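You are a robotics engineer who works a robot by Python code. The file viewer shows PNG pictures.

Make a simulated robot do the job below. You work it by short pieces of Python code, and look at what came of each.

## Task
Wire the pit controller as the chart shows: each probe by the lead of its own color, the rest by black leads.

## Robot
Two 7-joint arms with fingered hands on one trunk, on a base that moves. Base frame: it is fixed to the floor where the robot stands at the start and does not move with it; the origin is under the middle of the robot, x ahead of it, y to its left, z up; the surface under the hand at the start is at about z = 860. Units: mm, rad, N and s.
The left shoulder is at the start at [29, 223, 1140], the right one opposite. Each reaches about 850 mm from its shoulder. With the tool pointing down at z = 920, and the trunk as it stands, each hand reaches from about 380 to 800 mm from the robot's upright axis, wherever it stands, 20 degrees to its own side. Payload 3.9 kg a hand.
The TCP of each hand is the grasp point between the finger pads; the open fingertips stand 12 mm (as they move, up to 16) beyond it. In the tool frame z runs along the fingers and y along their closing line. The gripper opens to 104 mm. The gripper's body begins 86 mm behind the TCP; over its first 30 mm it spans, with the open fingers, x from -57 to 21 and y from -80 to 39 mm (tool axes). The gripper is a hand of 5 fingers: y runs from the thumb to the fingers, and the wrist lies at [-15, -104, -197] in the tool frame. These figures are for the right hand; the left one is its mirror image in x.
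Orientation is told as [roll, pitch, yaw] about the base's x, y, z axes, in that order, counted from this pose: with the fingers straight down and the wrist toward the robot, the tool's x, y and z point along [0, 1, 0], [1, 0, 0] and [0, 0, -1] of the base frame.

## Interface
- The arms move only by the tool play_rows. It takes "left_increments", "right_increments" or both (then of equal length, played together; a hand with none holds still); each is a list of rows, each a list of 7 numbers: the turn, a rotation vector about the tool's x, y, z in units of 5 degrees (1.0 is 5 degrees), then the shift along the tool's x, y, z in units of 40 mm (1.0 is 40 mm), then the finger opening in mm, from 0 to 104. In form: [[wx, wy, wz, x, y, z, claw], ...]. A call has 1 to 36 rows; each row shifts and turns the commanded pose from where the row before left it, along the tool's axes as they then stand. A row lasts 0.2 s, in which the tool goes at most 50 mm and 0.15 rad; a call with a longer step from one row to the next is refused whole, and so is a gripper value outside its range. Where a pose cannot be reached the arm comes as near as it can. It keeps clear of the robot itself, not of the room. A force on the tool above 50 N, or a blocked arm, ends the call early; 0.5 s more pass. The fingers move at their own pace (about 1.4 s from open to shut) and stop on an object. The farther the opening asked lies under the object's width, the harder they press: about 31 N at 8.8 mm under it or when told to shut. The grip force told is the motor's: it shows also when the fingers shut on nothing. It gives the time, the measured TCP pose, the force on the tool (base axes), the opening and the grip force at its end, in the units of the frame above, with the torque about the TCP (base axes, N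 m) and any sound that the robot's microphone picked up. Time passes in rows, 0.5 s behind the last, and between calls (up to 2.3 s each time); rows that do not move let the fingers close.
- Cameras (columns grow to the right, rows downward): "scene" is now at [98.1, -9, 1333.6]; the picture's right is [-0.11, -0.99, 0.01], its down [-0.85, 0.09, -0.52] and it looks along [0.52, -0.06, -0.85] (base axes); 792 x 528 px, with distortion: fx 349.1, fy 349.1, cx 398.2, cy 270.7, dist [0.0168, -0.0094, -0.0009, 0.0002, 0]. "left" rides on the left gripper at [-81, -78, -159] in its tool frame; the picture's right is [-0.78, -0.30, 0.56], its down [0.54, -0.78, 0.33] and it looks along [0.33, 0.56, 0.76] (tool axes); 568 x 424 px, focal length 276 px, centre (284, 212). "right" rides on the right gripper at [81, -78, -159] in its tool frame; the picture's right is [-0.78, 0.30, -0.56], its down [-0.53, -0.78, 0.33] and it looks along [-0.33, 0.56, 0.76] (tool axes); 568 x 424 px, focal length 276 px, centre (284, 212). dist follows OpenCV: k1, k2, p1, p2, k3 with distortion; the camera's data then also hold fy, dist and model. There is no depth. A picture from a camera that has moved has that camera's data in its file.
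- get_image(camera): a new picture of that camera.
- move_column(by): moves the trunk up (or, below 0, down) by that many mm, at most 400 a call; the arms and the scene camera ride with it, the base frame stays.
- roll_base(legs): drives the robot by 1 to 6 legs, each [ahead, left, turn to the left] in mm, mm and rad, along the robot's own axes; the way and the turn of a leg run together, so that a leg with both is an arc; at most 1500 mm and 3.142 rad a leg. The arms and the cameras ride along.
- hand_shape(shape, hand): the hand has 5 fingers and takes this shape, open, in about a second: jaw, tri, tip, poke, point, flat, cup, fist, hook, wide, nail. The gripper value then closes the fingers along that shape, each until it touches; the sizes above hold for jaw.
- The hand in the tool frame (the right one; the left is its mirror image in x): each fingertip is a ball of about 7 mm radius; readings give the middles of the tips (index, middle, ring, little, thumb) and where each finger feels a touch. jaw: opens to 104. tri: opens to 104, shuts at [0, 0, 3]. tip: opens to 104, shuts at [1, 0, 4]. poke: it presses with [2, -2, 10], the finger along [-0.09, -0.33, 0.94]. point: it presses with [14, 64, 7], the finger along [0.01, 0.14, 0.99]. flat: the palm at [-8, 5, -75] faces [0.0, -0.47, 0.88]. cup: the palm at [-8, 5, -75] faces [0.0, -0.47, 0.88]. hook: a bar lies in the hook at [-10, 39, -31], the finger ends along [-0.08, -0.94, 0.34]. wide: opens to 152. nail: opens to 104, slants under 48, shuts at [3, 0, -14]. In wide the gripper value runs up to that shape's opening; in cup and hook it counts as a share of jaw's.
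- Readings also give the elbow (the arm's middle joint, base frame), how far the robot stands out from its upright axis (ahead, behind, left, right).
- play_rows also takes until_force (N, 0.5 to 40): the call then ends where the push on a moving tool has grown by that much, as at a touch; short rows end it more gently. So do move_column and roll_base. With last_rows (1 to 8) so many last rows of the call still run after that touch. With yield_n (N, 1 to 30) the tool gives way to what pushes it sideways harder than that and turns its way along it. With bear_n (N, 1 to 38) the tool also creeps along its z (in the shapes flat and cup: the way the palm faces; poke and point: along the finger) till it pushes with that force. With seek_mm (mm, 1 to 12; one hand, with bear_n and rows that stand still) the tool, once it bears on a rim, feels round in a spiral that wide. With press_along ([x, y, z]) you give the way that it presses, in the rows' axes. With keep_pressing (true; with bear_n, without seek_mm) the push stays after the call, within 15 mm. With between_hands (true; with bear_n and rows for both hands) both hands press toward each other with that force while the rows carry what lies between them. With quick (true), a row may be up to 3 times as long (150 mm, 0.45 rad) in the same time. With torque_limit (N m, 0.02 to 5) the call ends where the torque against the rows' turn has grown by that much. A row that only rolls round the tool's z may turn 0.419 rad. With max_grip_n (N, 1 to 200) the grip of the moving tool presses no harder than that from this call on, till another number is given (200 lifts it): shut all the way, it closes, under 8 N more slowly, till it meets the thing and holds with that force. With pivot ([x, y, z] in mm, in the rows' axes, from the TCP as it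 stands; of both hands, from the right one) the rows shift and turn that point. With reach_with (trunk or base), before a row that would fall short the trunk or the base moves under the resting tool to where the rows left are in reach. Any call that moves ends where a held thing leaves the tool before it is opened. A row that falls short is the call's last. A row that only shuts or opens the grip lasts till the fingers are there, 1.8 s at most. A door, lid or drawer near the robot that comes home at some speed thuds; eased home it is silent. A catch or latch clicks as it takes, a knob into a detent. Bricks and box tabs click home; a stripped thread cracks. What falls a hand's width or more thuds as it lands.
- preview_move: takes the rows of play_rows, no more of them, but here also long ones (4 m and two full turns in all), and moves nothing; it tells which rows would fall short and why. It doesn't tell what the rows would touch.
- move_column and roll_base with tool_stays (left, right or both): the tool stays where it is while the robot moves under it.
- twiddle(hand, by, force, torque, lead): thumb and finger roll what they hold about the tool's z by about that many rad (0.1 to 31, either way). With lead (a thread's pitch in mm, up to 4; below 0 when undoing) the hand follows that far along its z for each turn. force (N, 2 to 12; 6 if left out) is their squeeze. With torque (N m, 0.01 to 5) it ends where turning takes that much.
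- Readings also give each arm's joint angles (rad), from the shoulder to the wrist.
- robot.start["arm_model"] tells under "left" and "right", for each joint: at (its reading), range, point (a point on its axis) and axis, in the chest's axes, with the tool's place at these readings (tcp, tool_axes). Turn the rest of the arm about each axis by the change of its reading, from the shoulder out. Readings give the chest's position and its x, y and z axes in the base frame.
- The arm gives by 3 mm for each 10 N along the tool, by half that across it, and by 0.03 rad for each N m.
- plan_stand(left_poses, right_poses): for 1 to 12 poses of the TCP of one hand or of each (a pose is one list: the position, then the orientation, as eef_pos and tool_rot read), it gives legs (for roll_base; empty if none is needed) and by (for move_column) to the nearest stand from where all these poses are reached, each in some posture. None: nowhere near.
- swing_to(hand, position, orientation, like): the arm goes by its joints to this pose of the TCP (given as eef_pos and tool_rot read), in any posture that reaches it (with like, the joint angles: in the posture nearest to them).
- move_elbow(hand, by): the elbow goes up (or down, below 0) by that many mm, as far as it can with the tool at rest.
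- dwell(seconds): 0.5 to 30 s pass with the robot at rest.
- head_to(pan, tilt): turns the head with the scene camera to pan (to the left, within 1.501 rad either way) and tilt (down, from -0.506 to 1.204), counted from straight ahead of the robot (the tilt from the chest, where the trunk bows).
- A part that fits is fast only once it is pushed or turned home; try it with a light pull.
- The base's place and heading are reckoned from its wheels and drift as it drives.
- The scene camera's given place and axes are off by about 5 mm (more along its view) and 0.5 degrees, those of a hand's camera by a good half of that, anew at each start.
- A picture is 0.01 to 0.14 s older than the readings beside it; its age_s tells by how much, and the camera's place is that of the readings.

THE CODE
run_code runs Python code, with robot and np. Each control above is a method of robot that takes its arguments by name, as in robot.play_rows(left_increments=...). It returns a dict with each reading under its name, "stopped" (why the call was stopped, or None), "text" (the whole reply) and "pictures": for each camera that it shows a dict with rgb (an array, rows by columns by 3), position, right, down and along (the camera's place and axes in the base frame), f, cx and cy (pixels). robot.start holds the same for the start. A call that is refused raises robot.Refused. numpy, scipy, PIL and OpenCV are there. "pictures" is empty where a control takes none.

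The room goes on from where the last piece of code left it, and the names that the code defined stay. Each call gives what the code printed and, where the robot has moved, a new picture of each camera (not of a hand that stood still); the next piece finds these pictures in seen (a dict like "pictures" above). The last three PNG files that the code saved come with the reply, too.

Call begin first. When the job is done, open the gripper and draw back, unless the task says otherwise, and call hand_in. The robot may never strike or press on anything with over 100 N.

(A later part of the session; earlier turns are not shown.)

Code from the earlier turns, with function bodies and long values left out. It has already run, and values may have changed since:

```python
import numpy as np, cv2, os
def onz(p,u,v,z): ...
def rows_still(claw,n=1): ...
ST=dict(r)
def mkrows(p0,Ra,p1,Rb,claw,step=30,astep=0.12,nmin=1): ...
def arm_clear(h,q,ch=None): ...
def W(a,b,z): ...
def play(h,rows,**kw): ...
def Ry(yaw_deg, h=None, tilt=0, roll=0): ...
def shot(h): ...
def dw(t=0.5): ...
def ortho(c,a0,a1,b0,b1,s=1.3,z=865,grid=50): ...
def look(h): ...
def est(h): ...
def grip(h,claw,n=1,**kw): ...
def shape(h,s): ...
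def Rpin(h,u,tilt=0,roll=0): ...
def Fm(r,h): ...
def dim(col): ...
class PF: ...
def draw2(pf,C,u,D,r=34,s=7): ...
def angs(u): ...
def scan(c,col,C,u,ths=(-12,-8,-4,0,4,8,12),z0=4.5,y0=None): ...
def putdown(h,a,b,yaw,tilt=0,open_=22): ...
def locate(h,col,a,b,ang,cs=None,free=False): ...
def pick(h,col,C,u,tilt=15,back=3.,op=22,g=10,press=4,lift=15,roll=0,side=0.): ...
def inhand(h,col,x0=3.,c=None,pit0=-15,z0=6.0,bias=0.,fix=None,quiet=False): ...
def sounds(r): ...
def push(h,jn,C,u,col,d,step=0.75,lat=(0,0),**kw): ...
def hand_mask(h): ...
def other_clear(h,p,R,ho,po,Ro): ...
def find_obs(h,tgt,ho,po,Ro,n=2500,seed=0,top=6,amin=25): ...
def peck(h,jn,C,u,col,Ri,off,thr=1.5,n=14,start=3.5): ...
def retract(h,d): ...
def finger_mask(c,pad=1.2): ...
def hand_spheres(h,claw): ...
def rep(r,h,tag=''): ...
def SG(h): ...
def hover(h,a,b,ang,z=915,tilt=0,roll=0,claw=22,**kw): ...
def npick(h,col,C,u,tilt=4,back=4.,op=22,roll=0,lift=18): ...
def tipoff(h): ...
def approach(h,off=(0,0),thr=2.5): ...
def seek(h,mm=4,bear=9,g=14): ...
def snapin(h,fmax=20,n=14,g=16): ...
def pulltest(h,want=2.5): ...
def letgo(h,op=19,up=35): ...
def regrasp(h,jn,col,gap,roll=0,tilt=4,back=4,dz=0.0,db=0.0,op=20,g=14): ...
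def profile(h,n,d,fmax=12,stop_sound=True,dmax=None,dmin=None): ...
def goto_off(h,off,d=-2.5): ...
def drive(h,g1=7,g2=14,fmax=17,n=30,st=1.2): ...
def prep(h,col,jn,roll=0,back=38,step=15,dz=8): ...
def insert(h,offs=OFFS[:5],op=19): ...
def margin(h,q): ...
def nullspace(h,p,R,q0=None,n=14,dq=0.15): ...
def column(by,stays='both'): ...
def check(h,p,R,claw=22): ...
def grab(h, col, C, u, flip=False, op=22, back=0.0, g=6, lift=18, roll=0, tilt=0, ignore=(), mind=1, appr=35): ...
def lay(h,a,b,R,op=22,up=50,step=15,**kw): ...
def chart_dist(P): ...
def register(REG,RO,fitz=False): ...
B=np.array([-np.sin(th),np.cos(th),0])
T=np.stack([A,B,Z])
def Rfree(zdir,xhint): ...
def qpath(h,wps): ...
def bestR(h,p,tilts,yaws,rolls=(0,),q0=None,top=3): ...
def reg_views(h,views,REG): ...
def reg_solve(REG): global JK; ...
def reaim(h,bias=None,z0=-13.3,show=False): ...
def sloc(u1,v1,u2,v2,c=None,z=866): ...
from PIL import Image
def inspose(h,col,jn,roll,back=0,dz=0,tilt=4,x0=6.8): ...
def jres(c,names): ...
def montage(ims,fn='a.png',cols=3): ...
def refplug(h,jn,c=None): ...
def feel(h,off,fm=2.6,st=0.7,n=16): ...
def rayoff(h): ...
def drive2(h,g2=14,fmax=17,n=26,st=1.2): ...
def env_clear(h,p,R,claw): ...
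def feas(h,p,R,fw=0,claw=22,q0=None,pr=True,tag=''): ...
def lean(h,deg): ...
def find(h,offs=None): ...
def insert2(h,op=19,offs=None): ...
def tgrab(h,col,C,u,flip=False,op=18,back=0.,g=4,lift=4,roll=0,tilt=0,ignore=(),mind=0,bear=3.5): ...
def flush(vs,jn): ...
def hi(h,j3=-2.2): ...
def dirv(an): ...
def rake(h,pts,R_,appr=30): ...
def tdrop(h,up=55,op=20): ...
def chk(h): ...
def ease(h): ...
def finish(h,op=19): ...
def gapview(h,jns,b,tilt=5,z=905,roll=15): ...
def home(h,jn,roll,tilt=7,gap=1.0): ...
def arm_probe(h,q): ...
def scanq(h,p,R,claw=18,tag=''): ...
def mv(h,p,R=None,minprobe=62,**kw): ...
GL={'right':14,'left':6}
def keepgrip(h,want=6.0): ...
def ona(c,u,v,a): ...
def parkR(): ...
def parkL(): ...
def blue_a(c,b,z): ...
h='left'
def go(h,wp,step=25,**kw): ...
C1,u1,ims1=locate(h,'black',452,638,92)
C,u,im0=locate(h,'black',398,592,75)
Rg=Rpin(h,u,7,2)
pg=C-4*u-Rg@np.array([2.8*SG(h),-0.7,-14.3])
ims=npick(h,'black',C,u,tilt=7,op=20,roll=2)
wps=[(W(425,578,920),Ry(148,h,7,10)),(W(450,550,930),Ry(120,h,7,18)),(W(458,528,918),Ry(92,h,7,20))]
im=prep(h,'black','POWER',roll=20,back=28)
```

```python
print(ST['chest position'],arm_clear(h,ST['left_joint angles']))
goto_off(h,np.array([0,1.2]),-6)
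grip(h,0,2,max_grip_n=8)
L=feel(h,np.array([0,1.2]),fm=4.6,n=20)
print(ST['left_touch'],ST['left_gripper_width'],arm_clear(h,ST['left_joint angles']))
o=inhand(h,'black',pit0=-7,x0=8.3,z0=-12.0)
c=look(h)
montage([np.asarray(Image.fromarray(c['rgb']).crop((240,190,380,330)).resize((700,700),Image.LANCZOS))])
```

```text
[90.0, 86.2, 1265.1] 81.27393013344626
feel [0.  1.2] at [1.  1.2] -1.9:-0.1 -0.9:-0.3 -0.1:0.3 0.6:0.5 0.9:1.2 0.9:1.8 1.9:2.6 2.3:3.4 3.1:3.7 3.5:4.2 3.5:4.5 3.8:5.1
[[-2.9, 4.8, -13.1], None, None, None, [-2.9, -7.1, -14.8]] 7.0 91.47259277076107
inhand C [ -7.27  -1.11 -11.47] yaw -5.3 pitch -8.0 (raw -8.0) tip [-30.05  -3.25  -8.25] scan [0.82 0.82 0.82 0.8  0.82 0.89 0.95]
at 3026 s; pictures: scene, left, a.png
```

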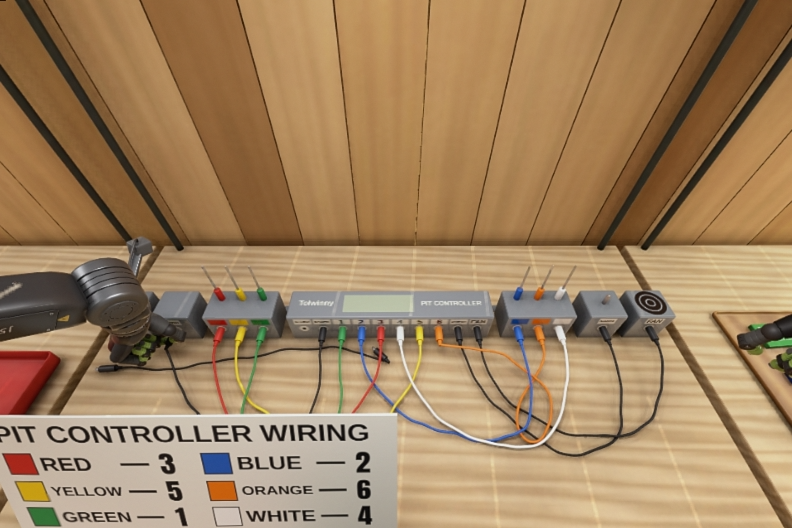

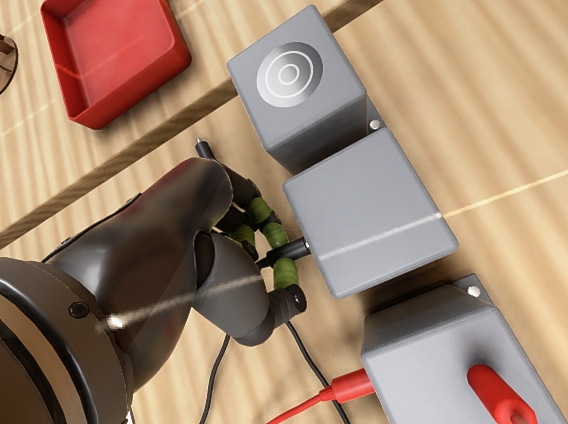

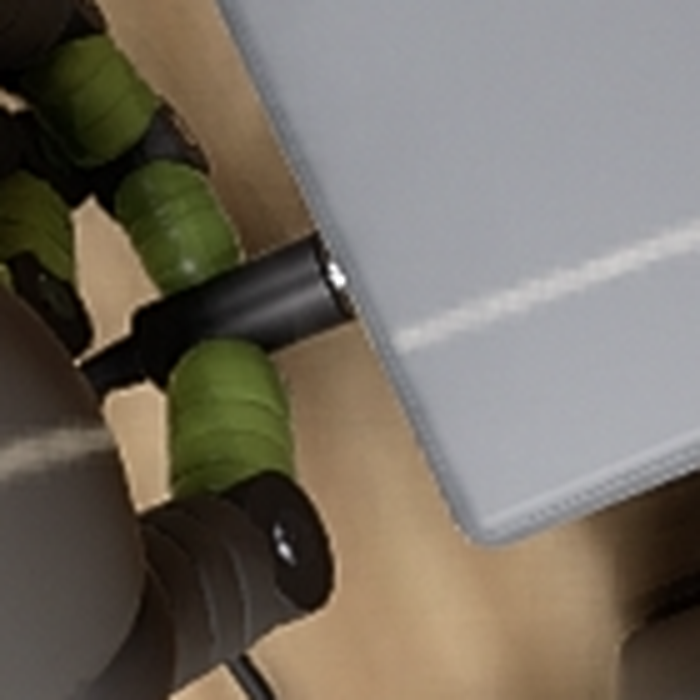

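```python
ok=finish(h);print(ok, arm_clear(h,ST['left_joint angles']))
if ok:
    hi(h,-2.35)
    c,ims=gapview(h,['POWER','red'],500,z=925,roll=20);montage(ims)
```

```text
snap 4.7:5.1 5.7:6.2 6.1:7.4 5.8:8.8 6.8:10.7 7.2:13.1(-0.4,1.2) 7.7:15.3(-0.8,1.1) 8.2:15.6(-0.6,1.5) 12.3:12.2 | tip [12.26  0.47  1.62] F [-12.21  -0.55   0.41] w 6.7 6.8 ['heard: snap'] 
12.4:12.8(-1.6,-1.0) 12.4:13.3(-2.0,-0.4) | tip [12.43  0.45  1.58]
pull 12.6:-11.8 11.7:-9.1 11.1:-7.1 11.2:-4.5 10.7:-0.8 10.0:2.7 | tip [ 9.96 -0.88  2.1 ] F [ 2.71 -0.97 -1.61] 
SEATED POWER (array([ 9.96, -0.88,  2.1 ]), array([ 2.71, -0.97, -1.61]))
True 96.82300809275075
at 3055 s; pictures: scene, left, a.png
```

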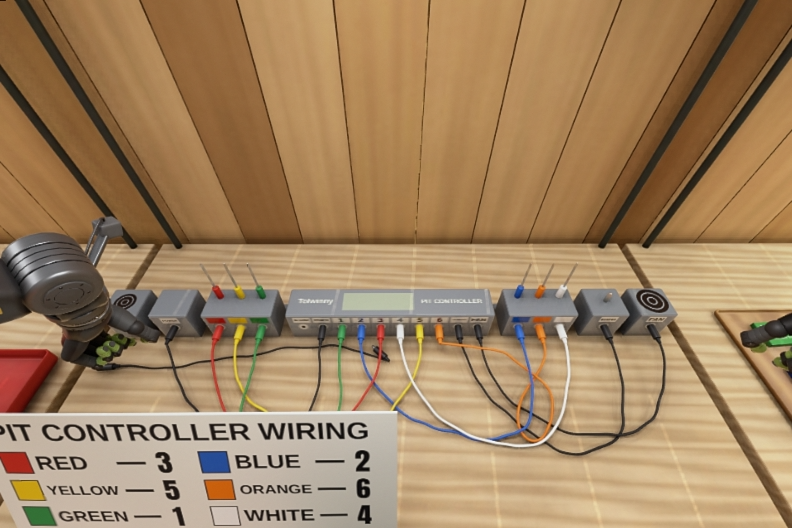

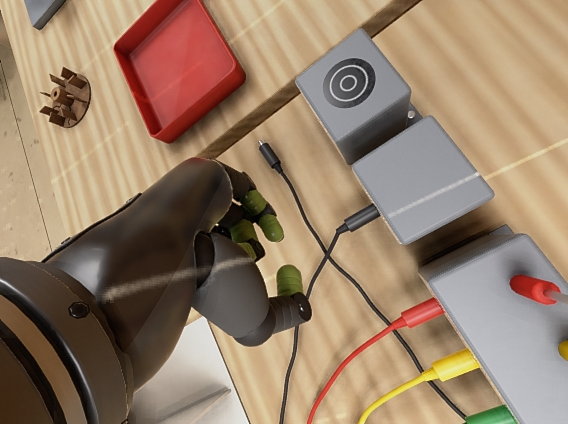

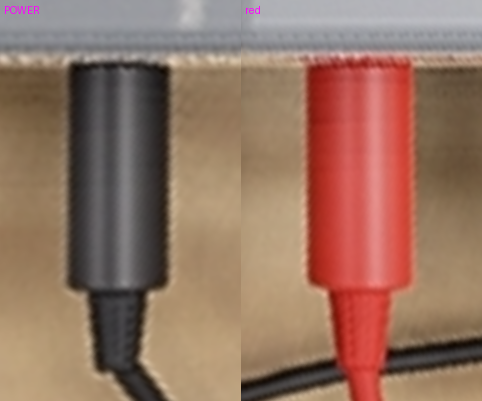

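```python
wps=[(W(455,590,1000),Ry(130,h,7,14)),(W(450,620,980),Ry(180,h,5,4))]
qpath(h,wps)
for wp in wps: go(h,wp,step=25);hi(h,-2.25)
Rg=Rpin(h,u1,7,3);pg=C1-4*u1-Rg@np.array([2.8*SG(h),-0.7,-14.3])
for rl in (2,4,6,8):
    Rg=Rpin(h,u1,7,rl);pg=C1-4*u1-Rg@np.array([2.8*SG(h),-0.7,-14.3])
    print(rl,{k:round(v) for k,v in env_clear(h,pg,Rg,20).items() if v<60});feas(h,pg,Rg,claw=20)
hover(h,452,638,92.5,z=925,tilt=7,roll=4,claw=20);hi(h,-2.25)
C,u,im0=locate(h,'black',452,638,92.5);montage(im0)
```

```text
[ 455.  590. 1000.] [ 1.96  1.32 -2.19  1.85 -1.8   1.65 -0.32] e 0.0 margin 0.33 arm 109 wrist [ 458.  522. 1213.] elbow [ 192.  646. 1291.] {}
[450. 620. 980.] [ 1.78  1.11 -2.18  1.34 -1.35  1.78  0.2 ] e 0.0 margin 0.23 arm 151 wrist [ 540.  587. 1182.] elbow [ 259.  617. 1289.] {}
[456. 589. 998.] w 20.2 g 0.0 F [0.1, -0.1, -0.1] [[-3.8, 6.0, -14.2], [-4.2, -7.1, -15.5]] [ 1.88  1.33 -2.12  1.85 -1.82  1.64 -0.32]
[449. 620. 981.] w 20.2 g 0.1 F [0.6, 0.8, -0.5] [[-3.8, 6.0, -14.2], [-4.2, -7.1, -15.5]] [ 1.76  1.12 -2.15  1.34 -1.36  1.77  0.21]
2 {'table': -1, 'boxL': 7, 'plugs': 55}
 margin 0.27 arm 118 [ 1.46  0.89 -2.3   0.99 -1.2   1.49  0.1 ] {'boxL': 7}
4 {'table': -2, 'boxL': 9, 'plugs': 55}
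 margin 0.27 arm 121 [ 1.48  0.92 -2.3   1.04 -1.22  1.45  0.12] {'boxL': 9}
6 {'table': -3, 'boxL': 10, 'plugs': 56}
 margin 0.27 arm 121 [ 1.5   0.94 -2.3   1.09 -1.24  1.42  0.14] {'boxL': 10}
8 {'table': -3, 'boxL': 12, 'plugs': 57}
 margin 0.27 arm 122 [ 1.51  0.97 -2.3   1.14 -1.27  1.38  0.16] {'boxL': 12}
plug [452.52 638.28 866.  ] ang 94.7 pitch 0.0 q 0.40
 refined [452.36 638.67 866.  ] ang 94.5 pitch 0.0 q 0.44
at 3061 s; pictures: scene, left, a.png
```

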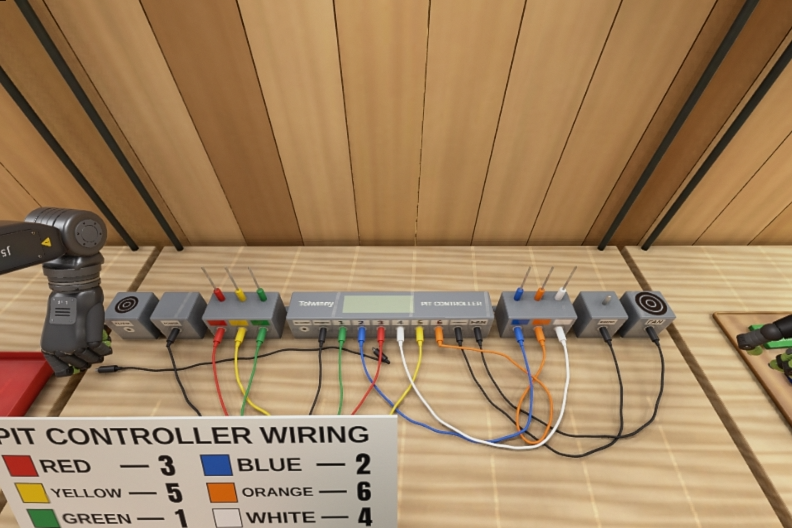

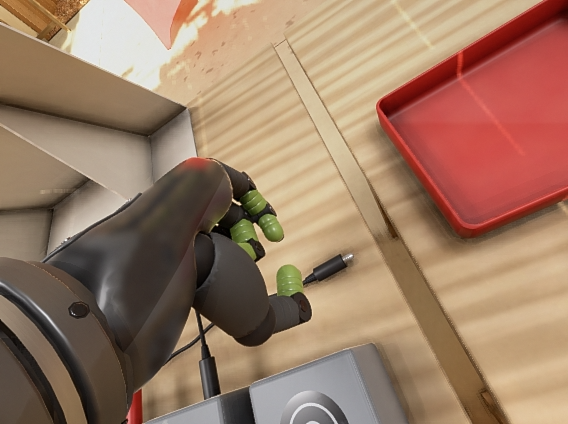

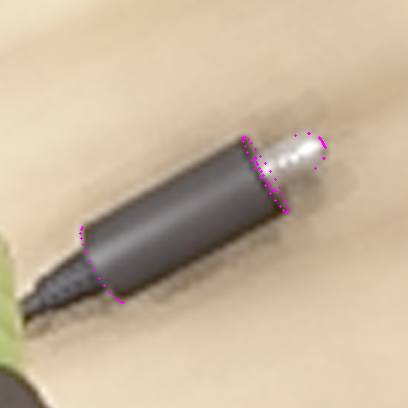

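```python
ims=npick(h,'black',C,u,tilt=7,op=20,roll=3);GL['left']=6;keepgrip(h);montage(ims)
wps=[(W(455,680,930),Ry(182,h,7,12)),(W(472,730,1000),Ry(184,h,7,30)),(W(478,750,1120),Ry(188,h,5,52)),(W(478,760,1250),Ry(192,h,4,70)),(W(475,760,1340),Ry(195,h,4,80)),(W(460,720,1450),Ry(195,h,4,88)),(W(410,670,1460),Ry(195,h,4,92))]
qpath(h,wps)
```

```text
touch z 854.7 w 19.5 g 0.1 F [ 0.74 -0.59  1.6 ] touch [[-2.3, 16.4, -7.4]] stopped in row 7 (left hand): the force on the tool changed  
shut z 852.7 w 8.2 g 6.1 F [-0.34 -0.17  2.79] touch [[-3.0, 5.8, -12.8], [-3.4, -6.8, -15.1]]  
lift z 870.3 w 7.6 g 6.0 F [-0.41 -0.13  0.26] touch [[-2.9, 5.1, -13.9], [-3.5, -7.3, -15.1]]  
axis z in tool at pick -11.6
inhand C [ -7.02  -1.42 -12.74] yaw -0.9 pitch -8.0 (raw -8.0) tip [-29.9   -1.79  -9.54] scan [0.57 0.55 0.53 0.51 0.53 0.58 0.66]
flat raw pitch -5.9 (true -7.0)
[455. 680. 930.] [ 1.63  1.17 -2.13  1.23 -1.45  1.56  0.1 ] e 0.0 margin 0.43 arm 126 wrist [ 518.  641. 1141.] elbow [ 244.  626. 1272.] {'table': 17, 'boxL': 9}
[ 472.  730. 1000.] [ 1.82  1.4  -2.04  1.36 -1.6   1.48  0.04] e 0.0 margin 0.45 arm 159 wrist [ 467.  687. 1220.] elbow [ 172.  652. 1282.] {'boxL': 39}
[ 478.  750. 1120.] [ 2.03  1.65 -1.84  1.55 -1.71  1.5   0.04] e 0.0 margin 0.50 arm 195 wrist [ 392.  705. 1322.] elbow [  98.  661. 1266.] {}
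[ 478.  760. 1250.] [ 2.19  1.71 -1.64  1.62 -1.76  1.55  0.07] e 0.0 margin 0.46 arm 233 wrist [ 337.  703. 1414.] elbow [  81.  661. 1258.] {}
[ 475.  760. 1340.] [ 2.29  1.66 -1.52  1.62 -1.81  1.6   0.11] e 0.0 margin 0.41 arm 234 wrist [ 311.  691. 1476.] elbow [  93.  661. 1268.] {}
[ 460.  720. 1450.] [ 2.41  1.52 -1.39  1.62 -1.82  1.75  0.18] e 0.0 margin 0.26 arm 234 wrist [ 279.  648. 1560.] elbow [ 121.  659. 1302.] {}
[ 410.  670. 1460.] [ 2.48  1.6  -1.32  1.87 -1.77  1.85  0.32] e 0.0 margin 0.16 arm 235 wrist [ 222.  597. 1556.] elbow [ 103.  661. 1285.] {}
at 3070 s; pictures: scene, left, a.png
```

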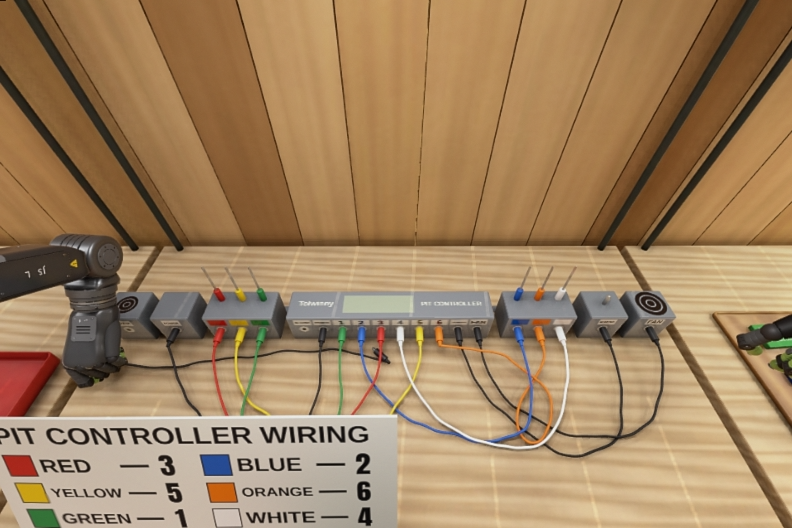

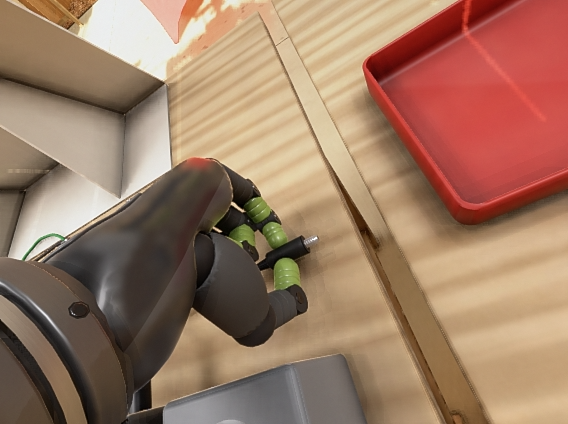

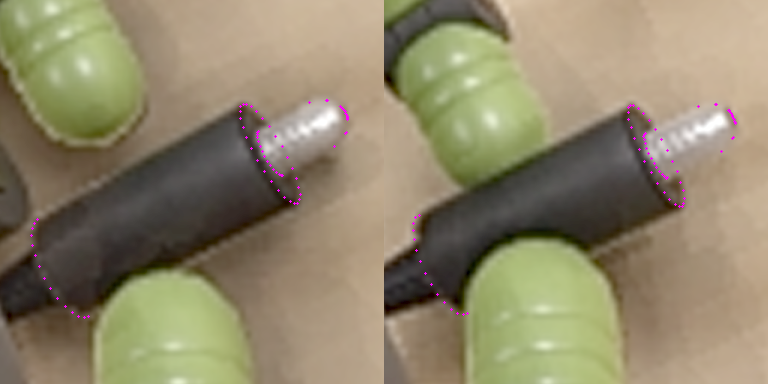

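```python
for wp in wps[:3]:
    go(h,wp,step=15)
    if np.linalg.norm(ST['left_ft_force'])>2.5: break
```

```text
[454. 681. 930.] w 7.6 g 6.1 F [-0.8, -0.7, 0.3] [[-3.2, 4.5, -13.8], [-2.4, -7.0, -15.3]] [ 1.63  1.18 -2.12  1.23 -1.46  1.56  0.1 ]
[472. 730. 997.] w 7.6 g 6.1 F [0.0, 0.6, -0.4] [[-2.7, 4.7, -13.5], [-2.2, -6.9, -15.0]] [ 1.79  1.4  -2.02  1.36 -1.61  1.49  0.04]
[ 476.  750. 1120.] w 7.6 g 6.2 F [-0.4, 0.2, -1.0] [[-2.9, 5.1, -14.0], [-3.3, -7.3, -14.8]] [ 1.96  1.65 -1.77  1.56 -1.7   1.5   0.04]
at 3077 s; pictures: scene, left
```

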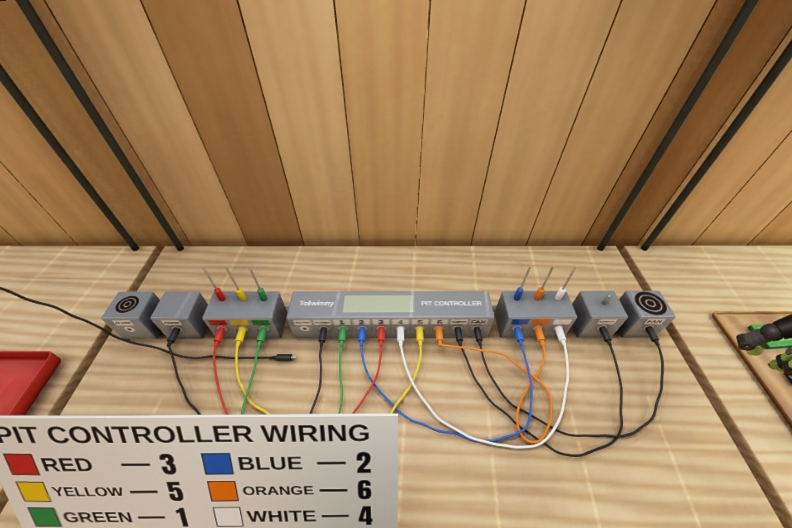

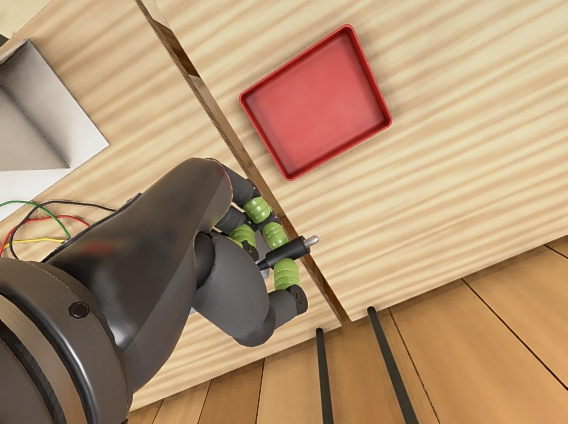

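```python
for wp in [(W(482,800,1200),Ry(192,h,5,64)),(W(484,830,1260),Ry(196,h,4,72))]:
    go(h,wp,step=12)
    if np.linalg.norm(ST['left_ft_force'])>2.5: break
```

```text
[ 484.  799. 1201.] w 7.6 g 6.3 F [0.4, 1.2, 0.0] [[-2.7, 4.9, -13.7], [-3.2, -7.2, -15.5]] [ 2.03  1.66 -1.62  1.45 -1.74  1.5  -0.04]
[ 483.  830. 1259.] w 8.0 g 5.8 F [-0.1, 0.3, -0.3] [[-3.9, 4.5, -14.0], [-3.1, -7.6, -14.9]] [ 2.07  1.64 -1.52  1.36 -1.78  1.48 -0.06]
at 3081 s; pictures: scene, left
```

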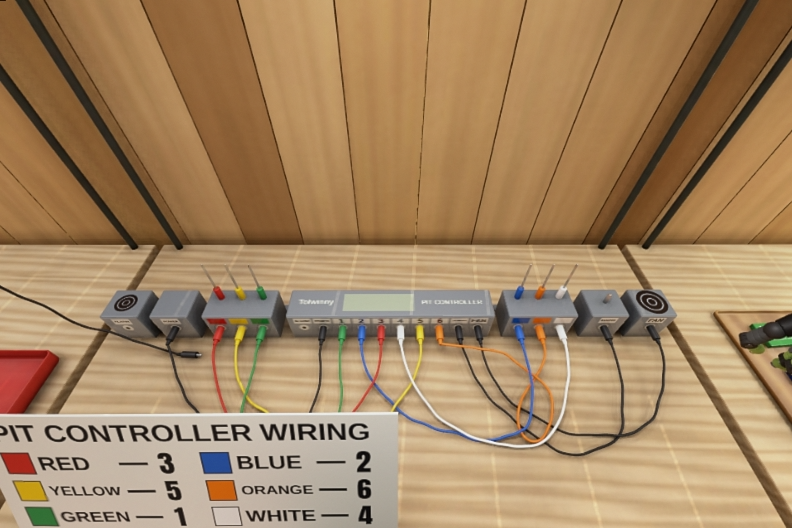

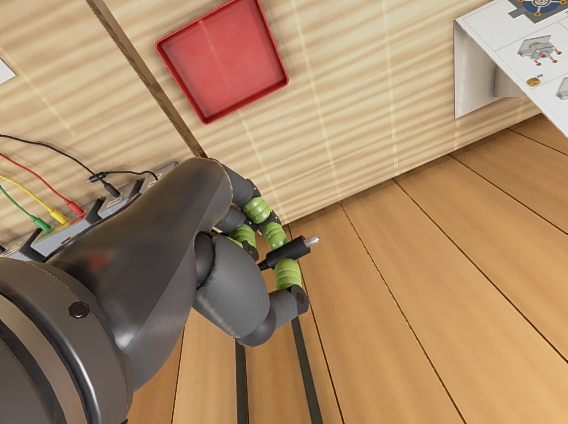

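```python
for wp in [(W(484,860,1295),Ry(198,h,4,76)),(W(482,880,1330),Ry(200,h,4,80))]:
    go(h,wp,step=8)
    if np.linalg.norm(ST['left_ft_force'])>2.5: break
```

```text
[ 485.  861. 1296.] w 8.0 g 6.0 F [0.3, -0.5, -0.5] [[-2.9, 5.1, -14.1], [-3.6, -7.8, -15.6]] [ 2.09  1.58 -1.45  1.21 -1.81  1.49 -0.15]
[ 483.  880. 1331.] w 8.1 g 5.7 F [0.0, 1.1, 0.8] [[-2.8, 4.0, -14.2], [-2.5, -7.5, -15.2]] [ 2.12  1.54 -1.39  1.14 -1.86  1.48 -0.17]
at 3085 s; pictures: scene, left
```

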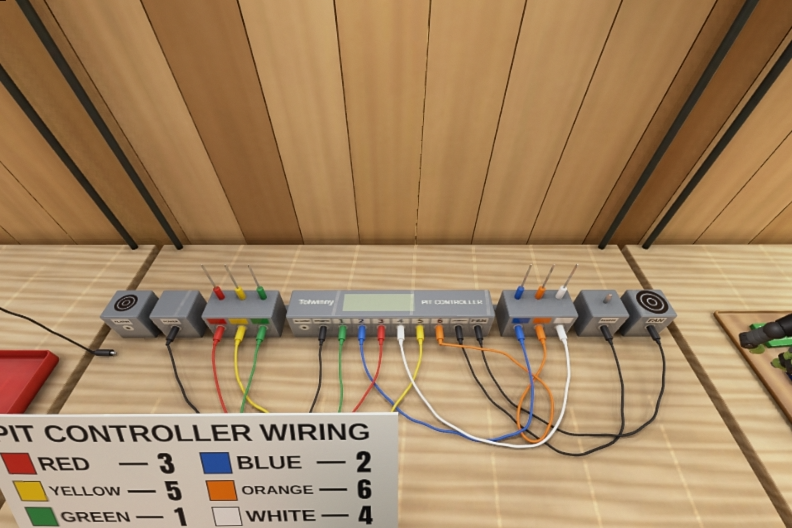

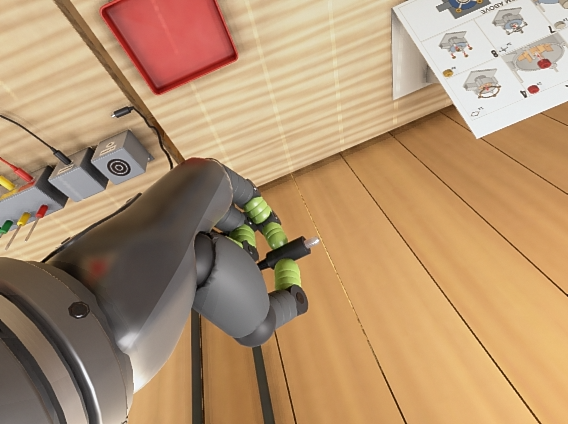

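```python
wps=[(W(465,790,1385),Ry(198,h,4,84)),(W(450,715,1440),Ry(195,h,4,88)),(W(440,700,1480),Ry(195,h,4,92)),(W(385,680,1475),Ry(195,h,4,94))]
qpath(h,wps)
for wp in wps: go(h,wp,step=14)
dw(1.0)
s=shot('scene')
```

```text
[ 465.  790. 1385.] [ 2.19  1.6  -1.32  1.5  -1.86  1.63  0.06] e 0.0 margin 0.37 arm 229 wrist [ 296.  710. 1508.] elbow [ 104.  663. 1278.] {}
[ 450.  715. 1440.] [ 2.27  1.55 -1.24  1.68 -1.82  1.77  0.2 ] e 0.0 margin 0.24 arm 232 wrist [ 269.  643. 1550.] elbow [ 115.  662. 1290.] {}
[ 440.  700. 1480.] [ 2.33  1.5  -1.19  1.67 -1.83  1.81  0.22] e 0.0 margin 0.20 arm 232 wrist [ 252.  627. 1576.] elbow [ 125.  660. 1303.] {}
[ 385.  680. 1475.] [ 2.39  1.6  -1.13  1.84 -1.76  1.9   0.27] e 0.0 margin 0.11 arm 233 wrist [ 193.  607. 1564.] elbow [ 100.  663. 1281.] {}
[ 462.  790. 1384.] w 7.9 g 5.9 F [-0.1, -0.5, -0.4] [[-3.8, 5.0, -14.2], [-3.6, -6.8, -14.9]] [ 2.16  1.61 -1.28  1.51 -1.85  1.64  0.05]
[ 451.  715. 1441.] w 7.4 g 6.0 F [-0.5, 0.8, 0.2] [[-2.8, 4.8, -14.6], [-3.9, -7.6, -15.0]] [ 2.21  1.55 -1.17  1.66 -1.82  1.77  0.19]
[ 440.  699. 1479.] w 6.9 g 5.9 F [-0.1, -0.8, -0.5] [[-2.8, 5.5, -14.4], [-4.1, -7.2, -13.8]] [ 2.25  1.5  -1.11  1.67 -1.83  1.81  0.21]
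[ 386.  680. 1476.] w 6.9 g 6.0 F [-0.4, -0.6, -1.7] [[-3.0, 4.6, -13.9], [-4.7, -7.2, -14.4]] [ 2.28  1.6  -1.03  1.83 -1.77  1.89  0.27]
at 3097 s; pictures: scene, left
```

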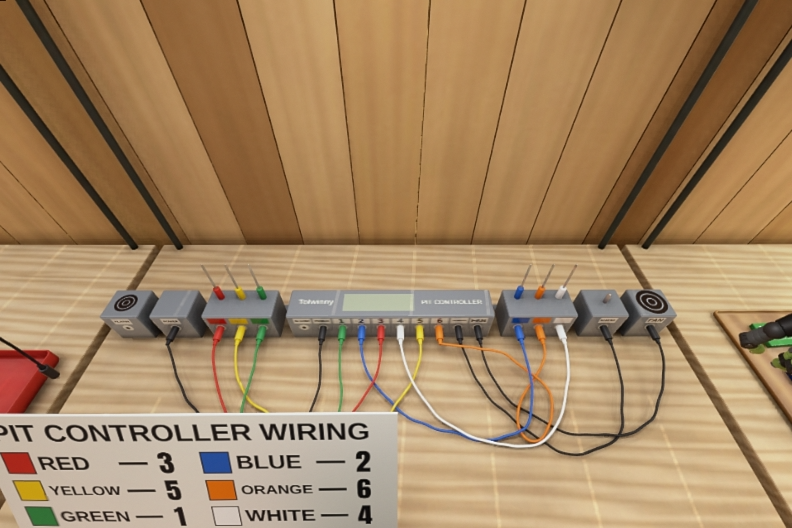

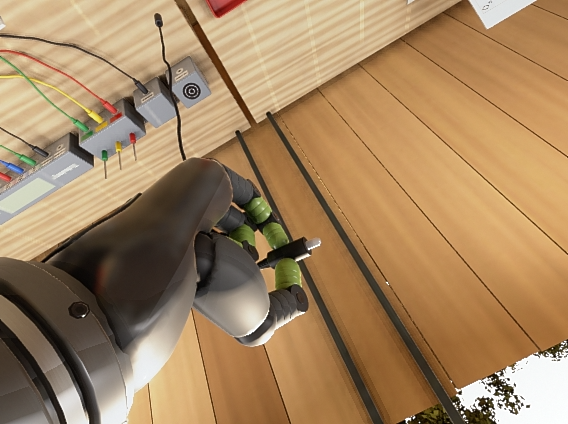

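```python
c=look(h)
def tri2(obs):
    M=np.zeros((3,3));v=np.zeros(3)
    for cc,(uu,vv) in obs:
        o=np.array(cc['position']);d=onz(cc,uu,vv,860)-o;d/=np.linalg.norm(d);Pm=np.eye(3)-np.outer(d,d);M+=Pm;v+=Pm@o
    return np.linalg.solve(M,v)
X=T@tri2([(s,(48,371)),(c,(158,20))]);print(X)
p,R=est(h);t0=T@p;off=X-t0;print(off)
da,db=400-X[0],632-X[1];zt=t0[2]-(X[2]-23-860);print(da,db,zt)
ha,hb=t0[0]+da,t0[1]+db
if abs(da)<40 and abs(db)<50:
    go(h,(W(ha,hb,zt+15),Ry(195,h,4,92)),step=10)
    go(h,(W(ha+3,hb-25,zt-12),Ry(193,h,4,90)),step=8)
    go(h,(W(ha+15,hb-85,zt-45),Ry(190,h,4,84)),step=12)
```

```text
[400.13 644.81 965.33]
[  13.58  -35.25 -510.94]
-0.12721430353644791 -12.80723491877984 1393.9431392412555
[ 386.  668. 1409.] w 6.9 g 6.2 F [-0.6, 0.1, 0.8] [[-2.8, 4.8, -14.1], [-4.6, -7.1, -14.4]] [ 2.25  1.77 -1.15  2.03 -1.71  1.77  0.33]
[ 389.  642. 1382.] w 6.9 g 5.7 F [-0.1, -0.1, -1.6] [[-2.1, 5.3, -13.2], [-3.1, -6.9, -14.1]] [ 2.22  1.82 -1.18  2.13 -1.67  1.73  0.39]
[ 400.  582. 1348.] w 7.2 g 5.8 F [-0.7, 0.1, 0.1] [[-2.9, 4.1, -14.2], [-3.2, -7.7, -14.1]] [ 2.16  1.75 -1.19  2.25 -1.59  1.77  0.56]
at 3106 s; pictures: scene, left
```

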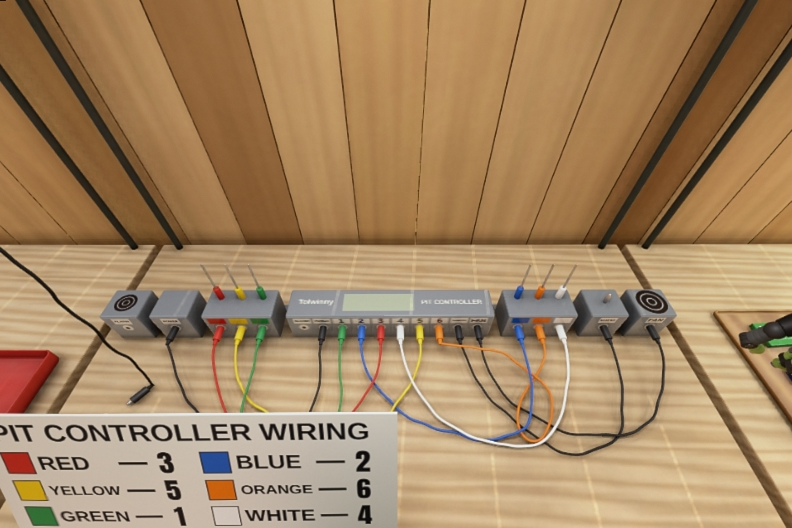

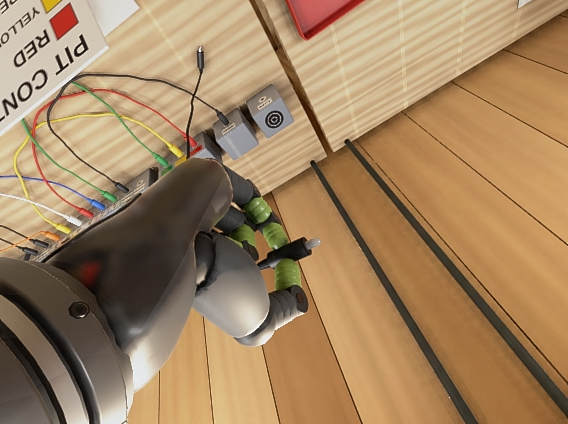

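```python
sloc(147,390,130,403)
wps=[(W(435,565,1290),Ry(186,h,4,74)),(W(450,500,1210),Ry(175,h,5,58)),(W(450,420,1120),Ry(150,h,6,42)),(W(445,340,1020),Ry(120,h,7,28)),(W(445,295,945),Ry(98,h,7,20))]
qpath(h,wps)
for wp in wps[:3]: go(h,wp,step=18)
```

```text
[411.82 551.04 866.  ] 140.51588092966045
[ 435.  565. 1290.] [ 2.06  1.7  -1.31  2.23 -1.6   1.71  0.57] e 0.0 margin 0.25 arm 233 wrist [ 278.  523. 1443.] elbow [  78.  661. 1263.] {}
[ 450.  500. 1210.] [ 1.94  1.54 -1.43  2.24 -1.53  1.71  0.6 ] e 0.0 margin 0.27 arm 222 wrist [ 336.  478. 1401.] elbow [ 125.  660. 1282.] {}
[ 450.  420. 1120.] [ 1.79  1.33 -1.57  2.26 -1.53  1.67  0.4 ] e 0.0 margin 0.25 arm 183 wrist [ 384.  415. 1334.] elbow [ 194.  646. 1290.] {}
[ 445.  340. 1020.] [ 1.62  1.   -1.73  2.23 -1.71  1.64  0.2 ] e 0.0 margin 0.25 arm 145 wrist [ 408.  319. 1240.] elbow [ 292.  597. 1275.] {}
[445. 295. 945.] [ 1.5   0.77 -1.87  2.14 -1.93  1.61  0.03] e 0.0 margin 0.30 arm 122 wrist [ 408.  259. 1163.] elbow [ 346.  544. 1246.] {}
[ 436.  567. 1291.] w 7.3 g 5.9 F [0.0, -1.0, -0.5] [[-3.4, 4.0, -13.8], [-4.2, -7.7, -15.5]] [ 2.04  1.7  -1.29  2.22 -1.6   1.7   0.57]
[ 448.  498. 1211.] w 7.3 g 6.2 F [-1.0, -0.8, 0.5] [[-3.1, 4.5, -14.0], [-3.7, -8.0, -14.9]] [ 1.89  1.55 -1.38  2.24 -1.52  1.72  0.6 ]
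[ 451.  421. 1119.] w 7.3 g 5.3 F [-0.2, -0.2, 0.3] [[-2.8, 3.6, -14.3], [-4.4, -8.7, -14.2]] [ 1.88  1.34 -1.66  2.26 -1.52  1.65  0.4 ]
at 3113 s; pictures: scene, left
```

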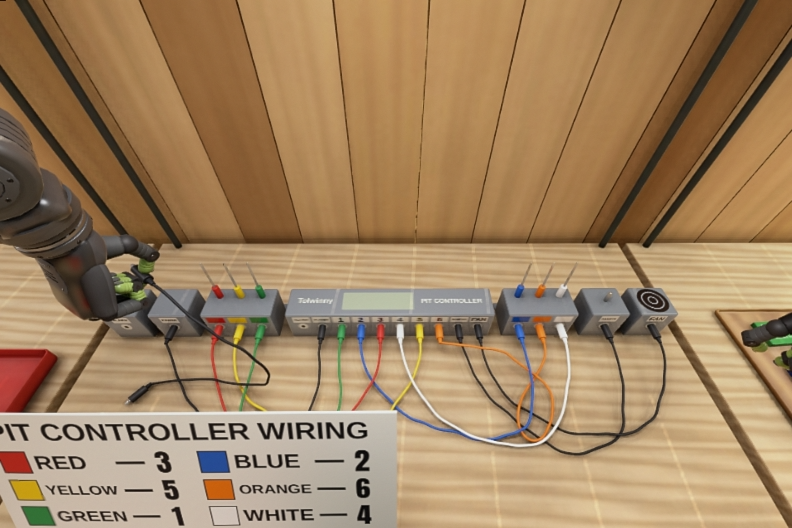

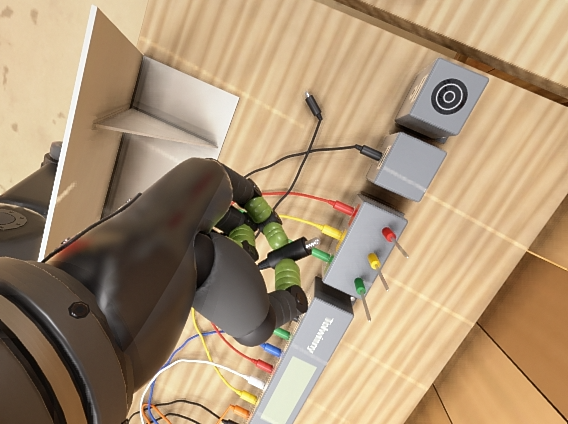

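```python
for wp in wps[3:]: go(h,wp,step=16);hi(h,-2.15)
keepgrip(h)
mv(h,W(450,283,917),Ry(92,h,7,23),step=12);hi(h,-2.25)
o=inhand(h,'black',pit0=-7,x0=7,z0=-12.5)
montage([o[2]])
```

```text
[ 445.  341. 1021.] w 7.5 g 5.8 F [0.9, 0.8, -1.4] [[-3.2, 4.8, -14.5], [-4.3, -7.0, -15.4]] [ 1.7   1.   -1.83  2.23 -1.69  1.58  0.2 ]
[445. 295. 944.] w 7.5 g 6.0 F [-0.1, -0.1, 0.2] [[-4.0, 5.0, -13.9], [-4.0, -7.1, -14.5]] [ 1.75  0.67 -2.2   2.14 -1.84  1.37  0.11]
inhand C [ -8.07  -1.85 -12.44] yaw -5.5 pitch -2.3 (raw -2.3) tip [-31.04  -4.06 -11.52] scan [0.88 0.85 0.78 0.71 0.72 0.82 0.95]
at 3120 s; pictures: scene, left, a.png
```

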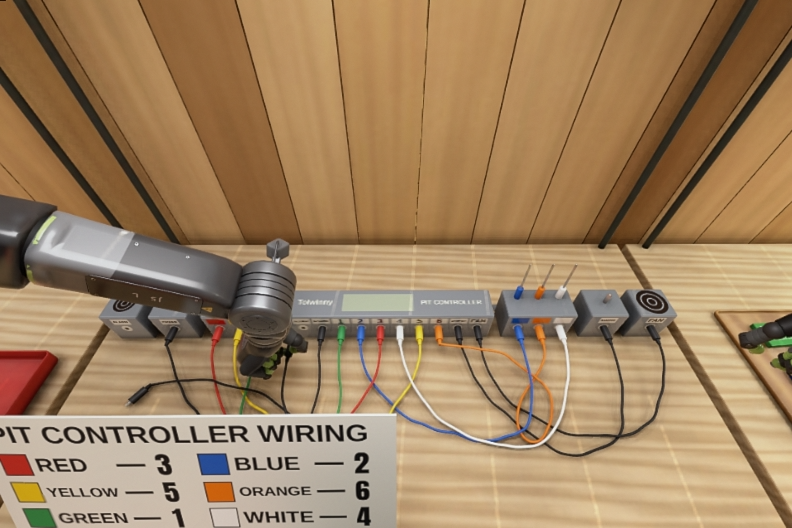

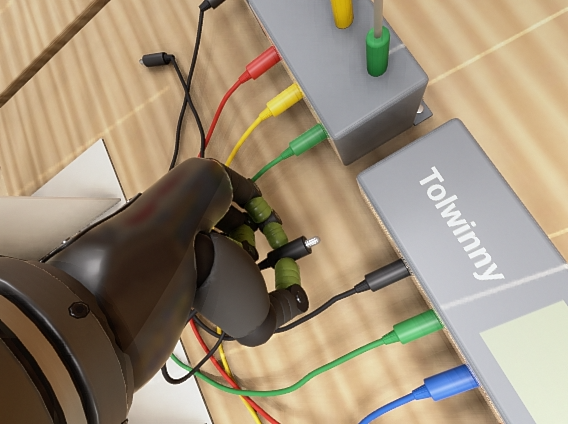

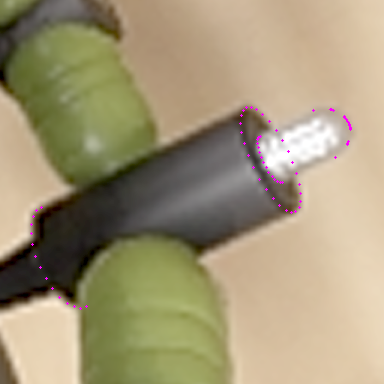

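```python
im=prep(h,'black','cALARM',roll=23,back=34);lean(h,2);chk(h)
print(arm_probe(h,np.array(ST['left_joint angles'])))
montage([im])
```

```text
inhand C [ -8.16  -2.08 -12.87] yaw -4.7 pitch -3.7 tip [-31.13  -3.99 -11.37] tries 2
{'table': 24, 'ctrl': 20, 'boxL': 17, 'plugs': 4} q [ 1.61  0.6  -2.17  1.89 -1.83  1.25 -0.08] err 0.0 margin 0.40 arm 145
{'table': 24, 'ctrl': 7, 'boxL': 4, 'plugs': 4} q [ 1.61  0.59 -2.16  1.84 -1.81  1.25 -0.12] err 0.0 margin 0.41 arm 144
159.42019611370506
at 3122 s; pictures: scene, left, a.png
```

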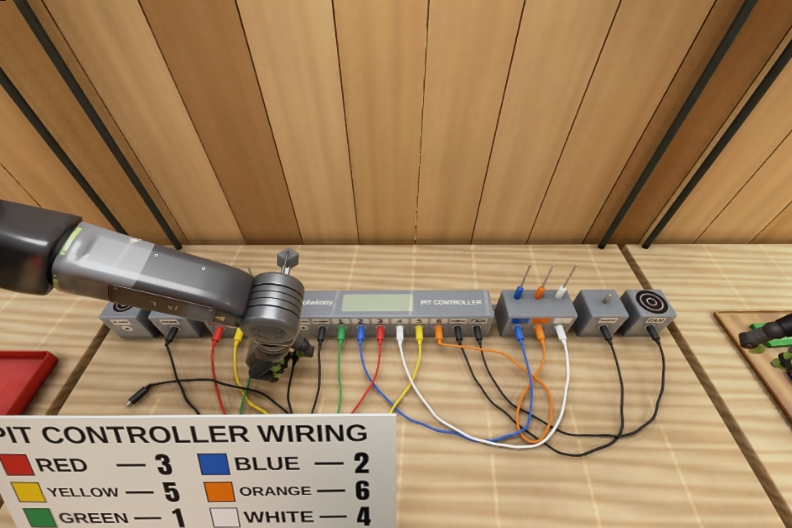

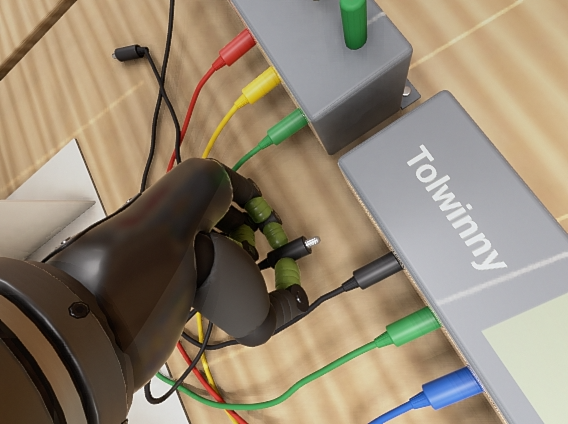

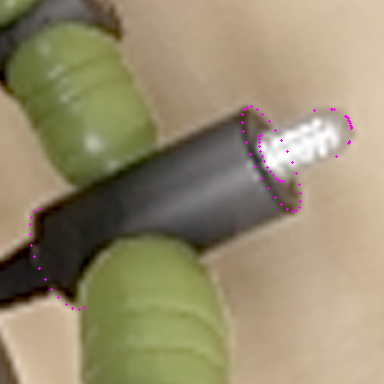

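```python
goto_off(h,np.array([0,1.2]),-6)
grip(h,0,2,max_grip_n=8)
L=feel(h,np.array([0,1.2]),fm=4.6,n=20)
print(ST['left_touch'],ST['left_gripper_width'],arm_clear(h,ST['left_joint angles']))
o=inhand(h,'black',pit0=-4,x0=8.1,z0=-12.8)
c=look(h)
montage([np.asarray(Image.fromarray(c['rgb']).crop((240,190,380,330)).resize((700,700),Image.LANCZOS))])
```

```text
feel [0.  1.2] at [1.7 1. ] -1.8:0.1 -0.1:-0.2 0.3:0.2 1.0:0.4 1.0:0.9 2.0:2.2 2.2:2.5(-1.2,0.2) 2.8:2.7 3.1:3.6(-0.9,0.7) 4.4:4.2
[[-2.9, 4.2, -14.0], None, None, None, [-4.4, -7.3, -14.6]] 6.9 144.49890515626205
inhand C [ -7.27  -2.35 -13.03] yaw -10.6 pitch 0.5 (raw 0.5) tip [-29.97  -6.59 -13.24] scan [0.98 0.88 0.77 0.67 0.7  0.86 1.01]
at 3137 s; pictures: scene, left, a.png
```

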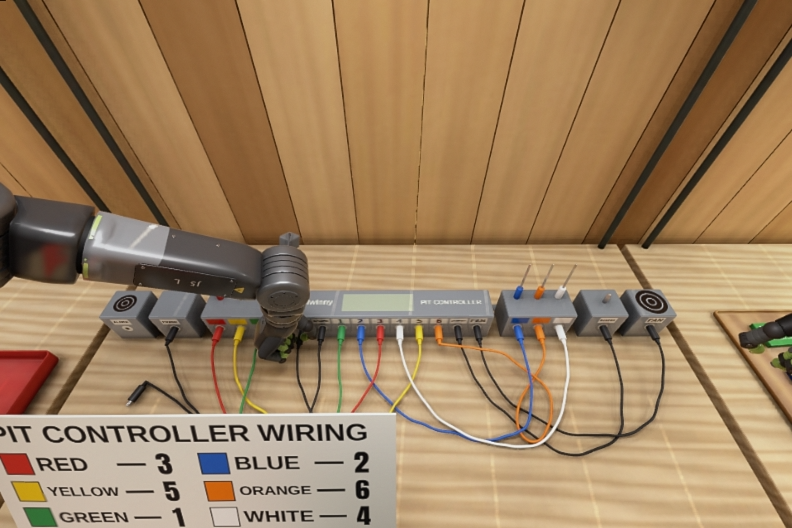

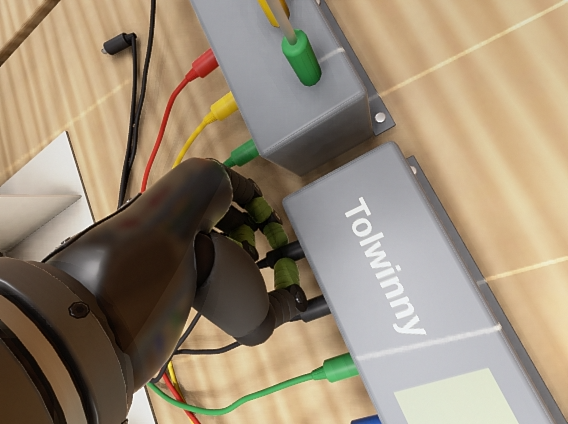

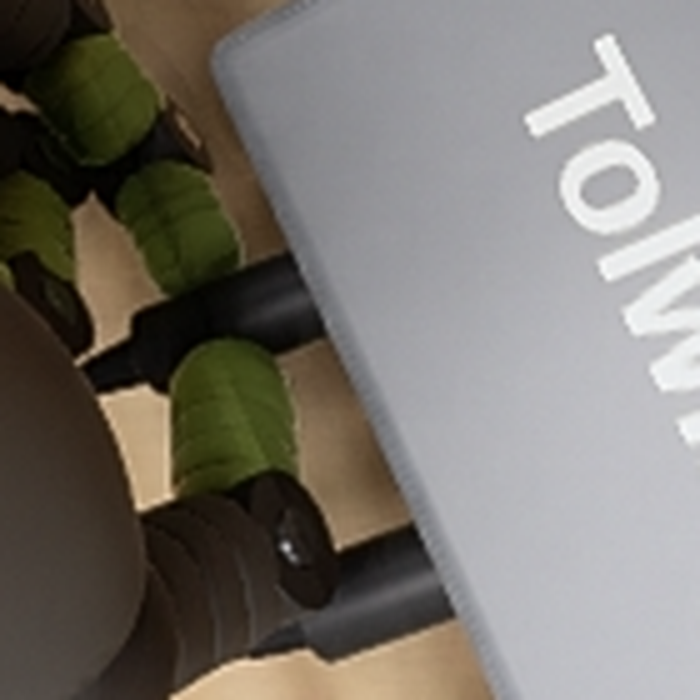

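```python
p,R=est(h);r=play(h,mkrows(p,R,p-1.7*B,R,0,step=0.8)+rows_still(0,3));print(Fm(r,h),tipoff(h))
o=inhand(h,'black',pit0=-4,x0=8.1,z0=-12.8)
ok=finish(h);print(ok)
if ok:
    c,ims=gapview(h,['cALARM','cPOWER'],255,z=915,roll=18);montage(ims)
```

```text
[-3.8   0.11  0.3 ] [ 3.77 -0.75  0.44]
inhand C [  5.91  -0.93 -13.61] yaw -12.4 pitch -10.8 (raw -10.8) tip [-16.23  -5.88  -9.28] scan [2.11 2.12 2.16 2.23 2.3  2.38 2.43]
snap 4.4:5.4(-1.4,0.4) 4.7:6.3(-0.6,1.1) 4.8:7.3 5.3:8.1 6.5:9.1 7.2:9.9 7.6:11.1(1.1,0.9) 8.6:12.4 11.7:9.5 | tip [11.69 -0.48  1.41] F [-9.47 -0.01  0.51] w 6.3 6.3 ['heard: snap'] 
11.4:10.0(-0.1,2.0) 11.7:10.9(-0.0,1.4) 11.6:11.9(-2.1,0.4) 12.8:12.8(-2.2,0.4) 13.6:13.3(-1.0,2.1) | tip [13.6  -0.32  1.03]
pull 13.2:-11.2 12.7:-8.5 12.4:-6.2 11.3:-4.5 11.1:-2.9 11.2:1.0 10.9:3.2 | tip [10.85  0.22  1.79] F [ 3.25 -2.52  1.44] 
SEATED cALARM (array([11.2 , -0.12,  1.13]), array([ 0.95, -2.36,  1.25]))
True
at 3167 s; pictures: scene, left, a.png
```

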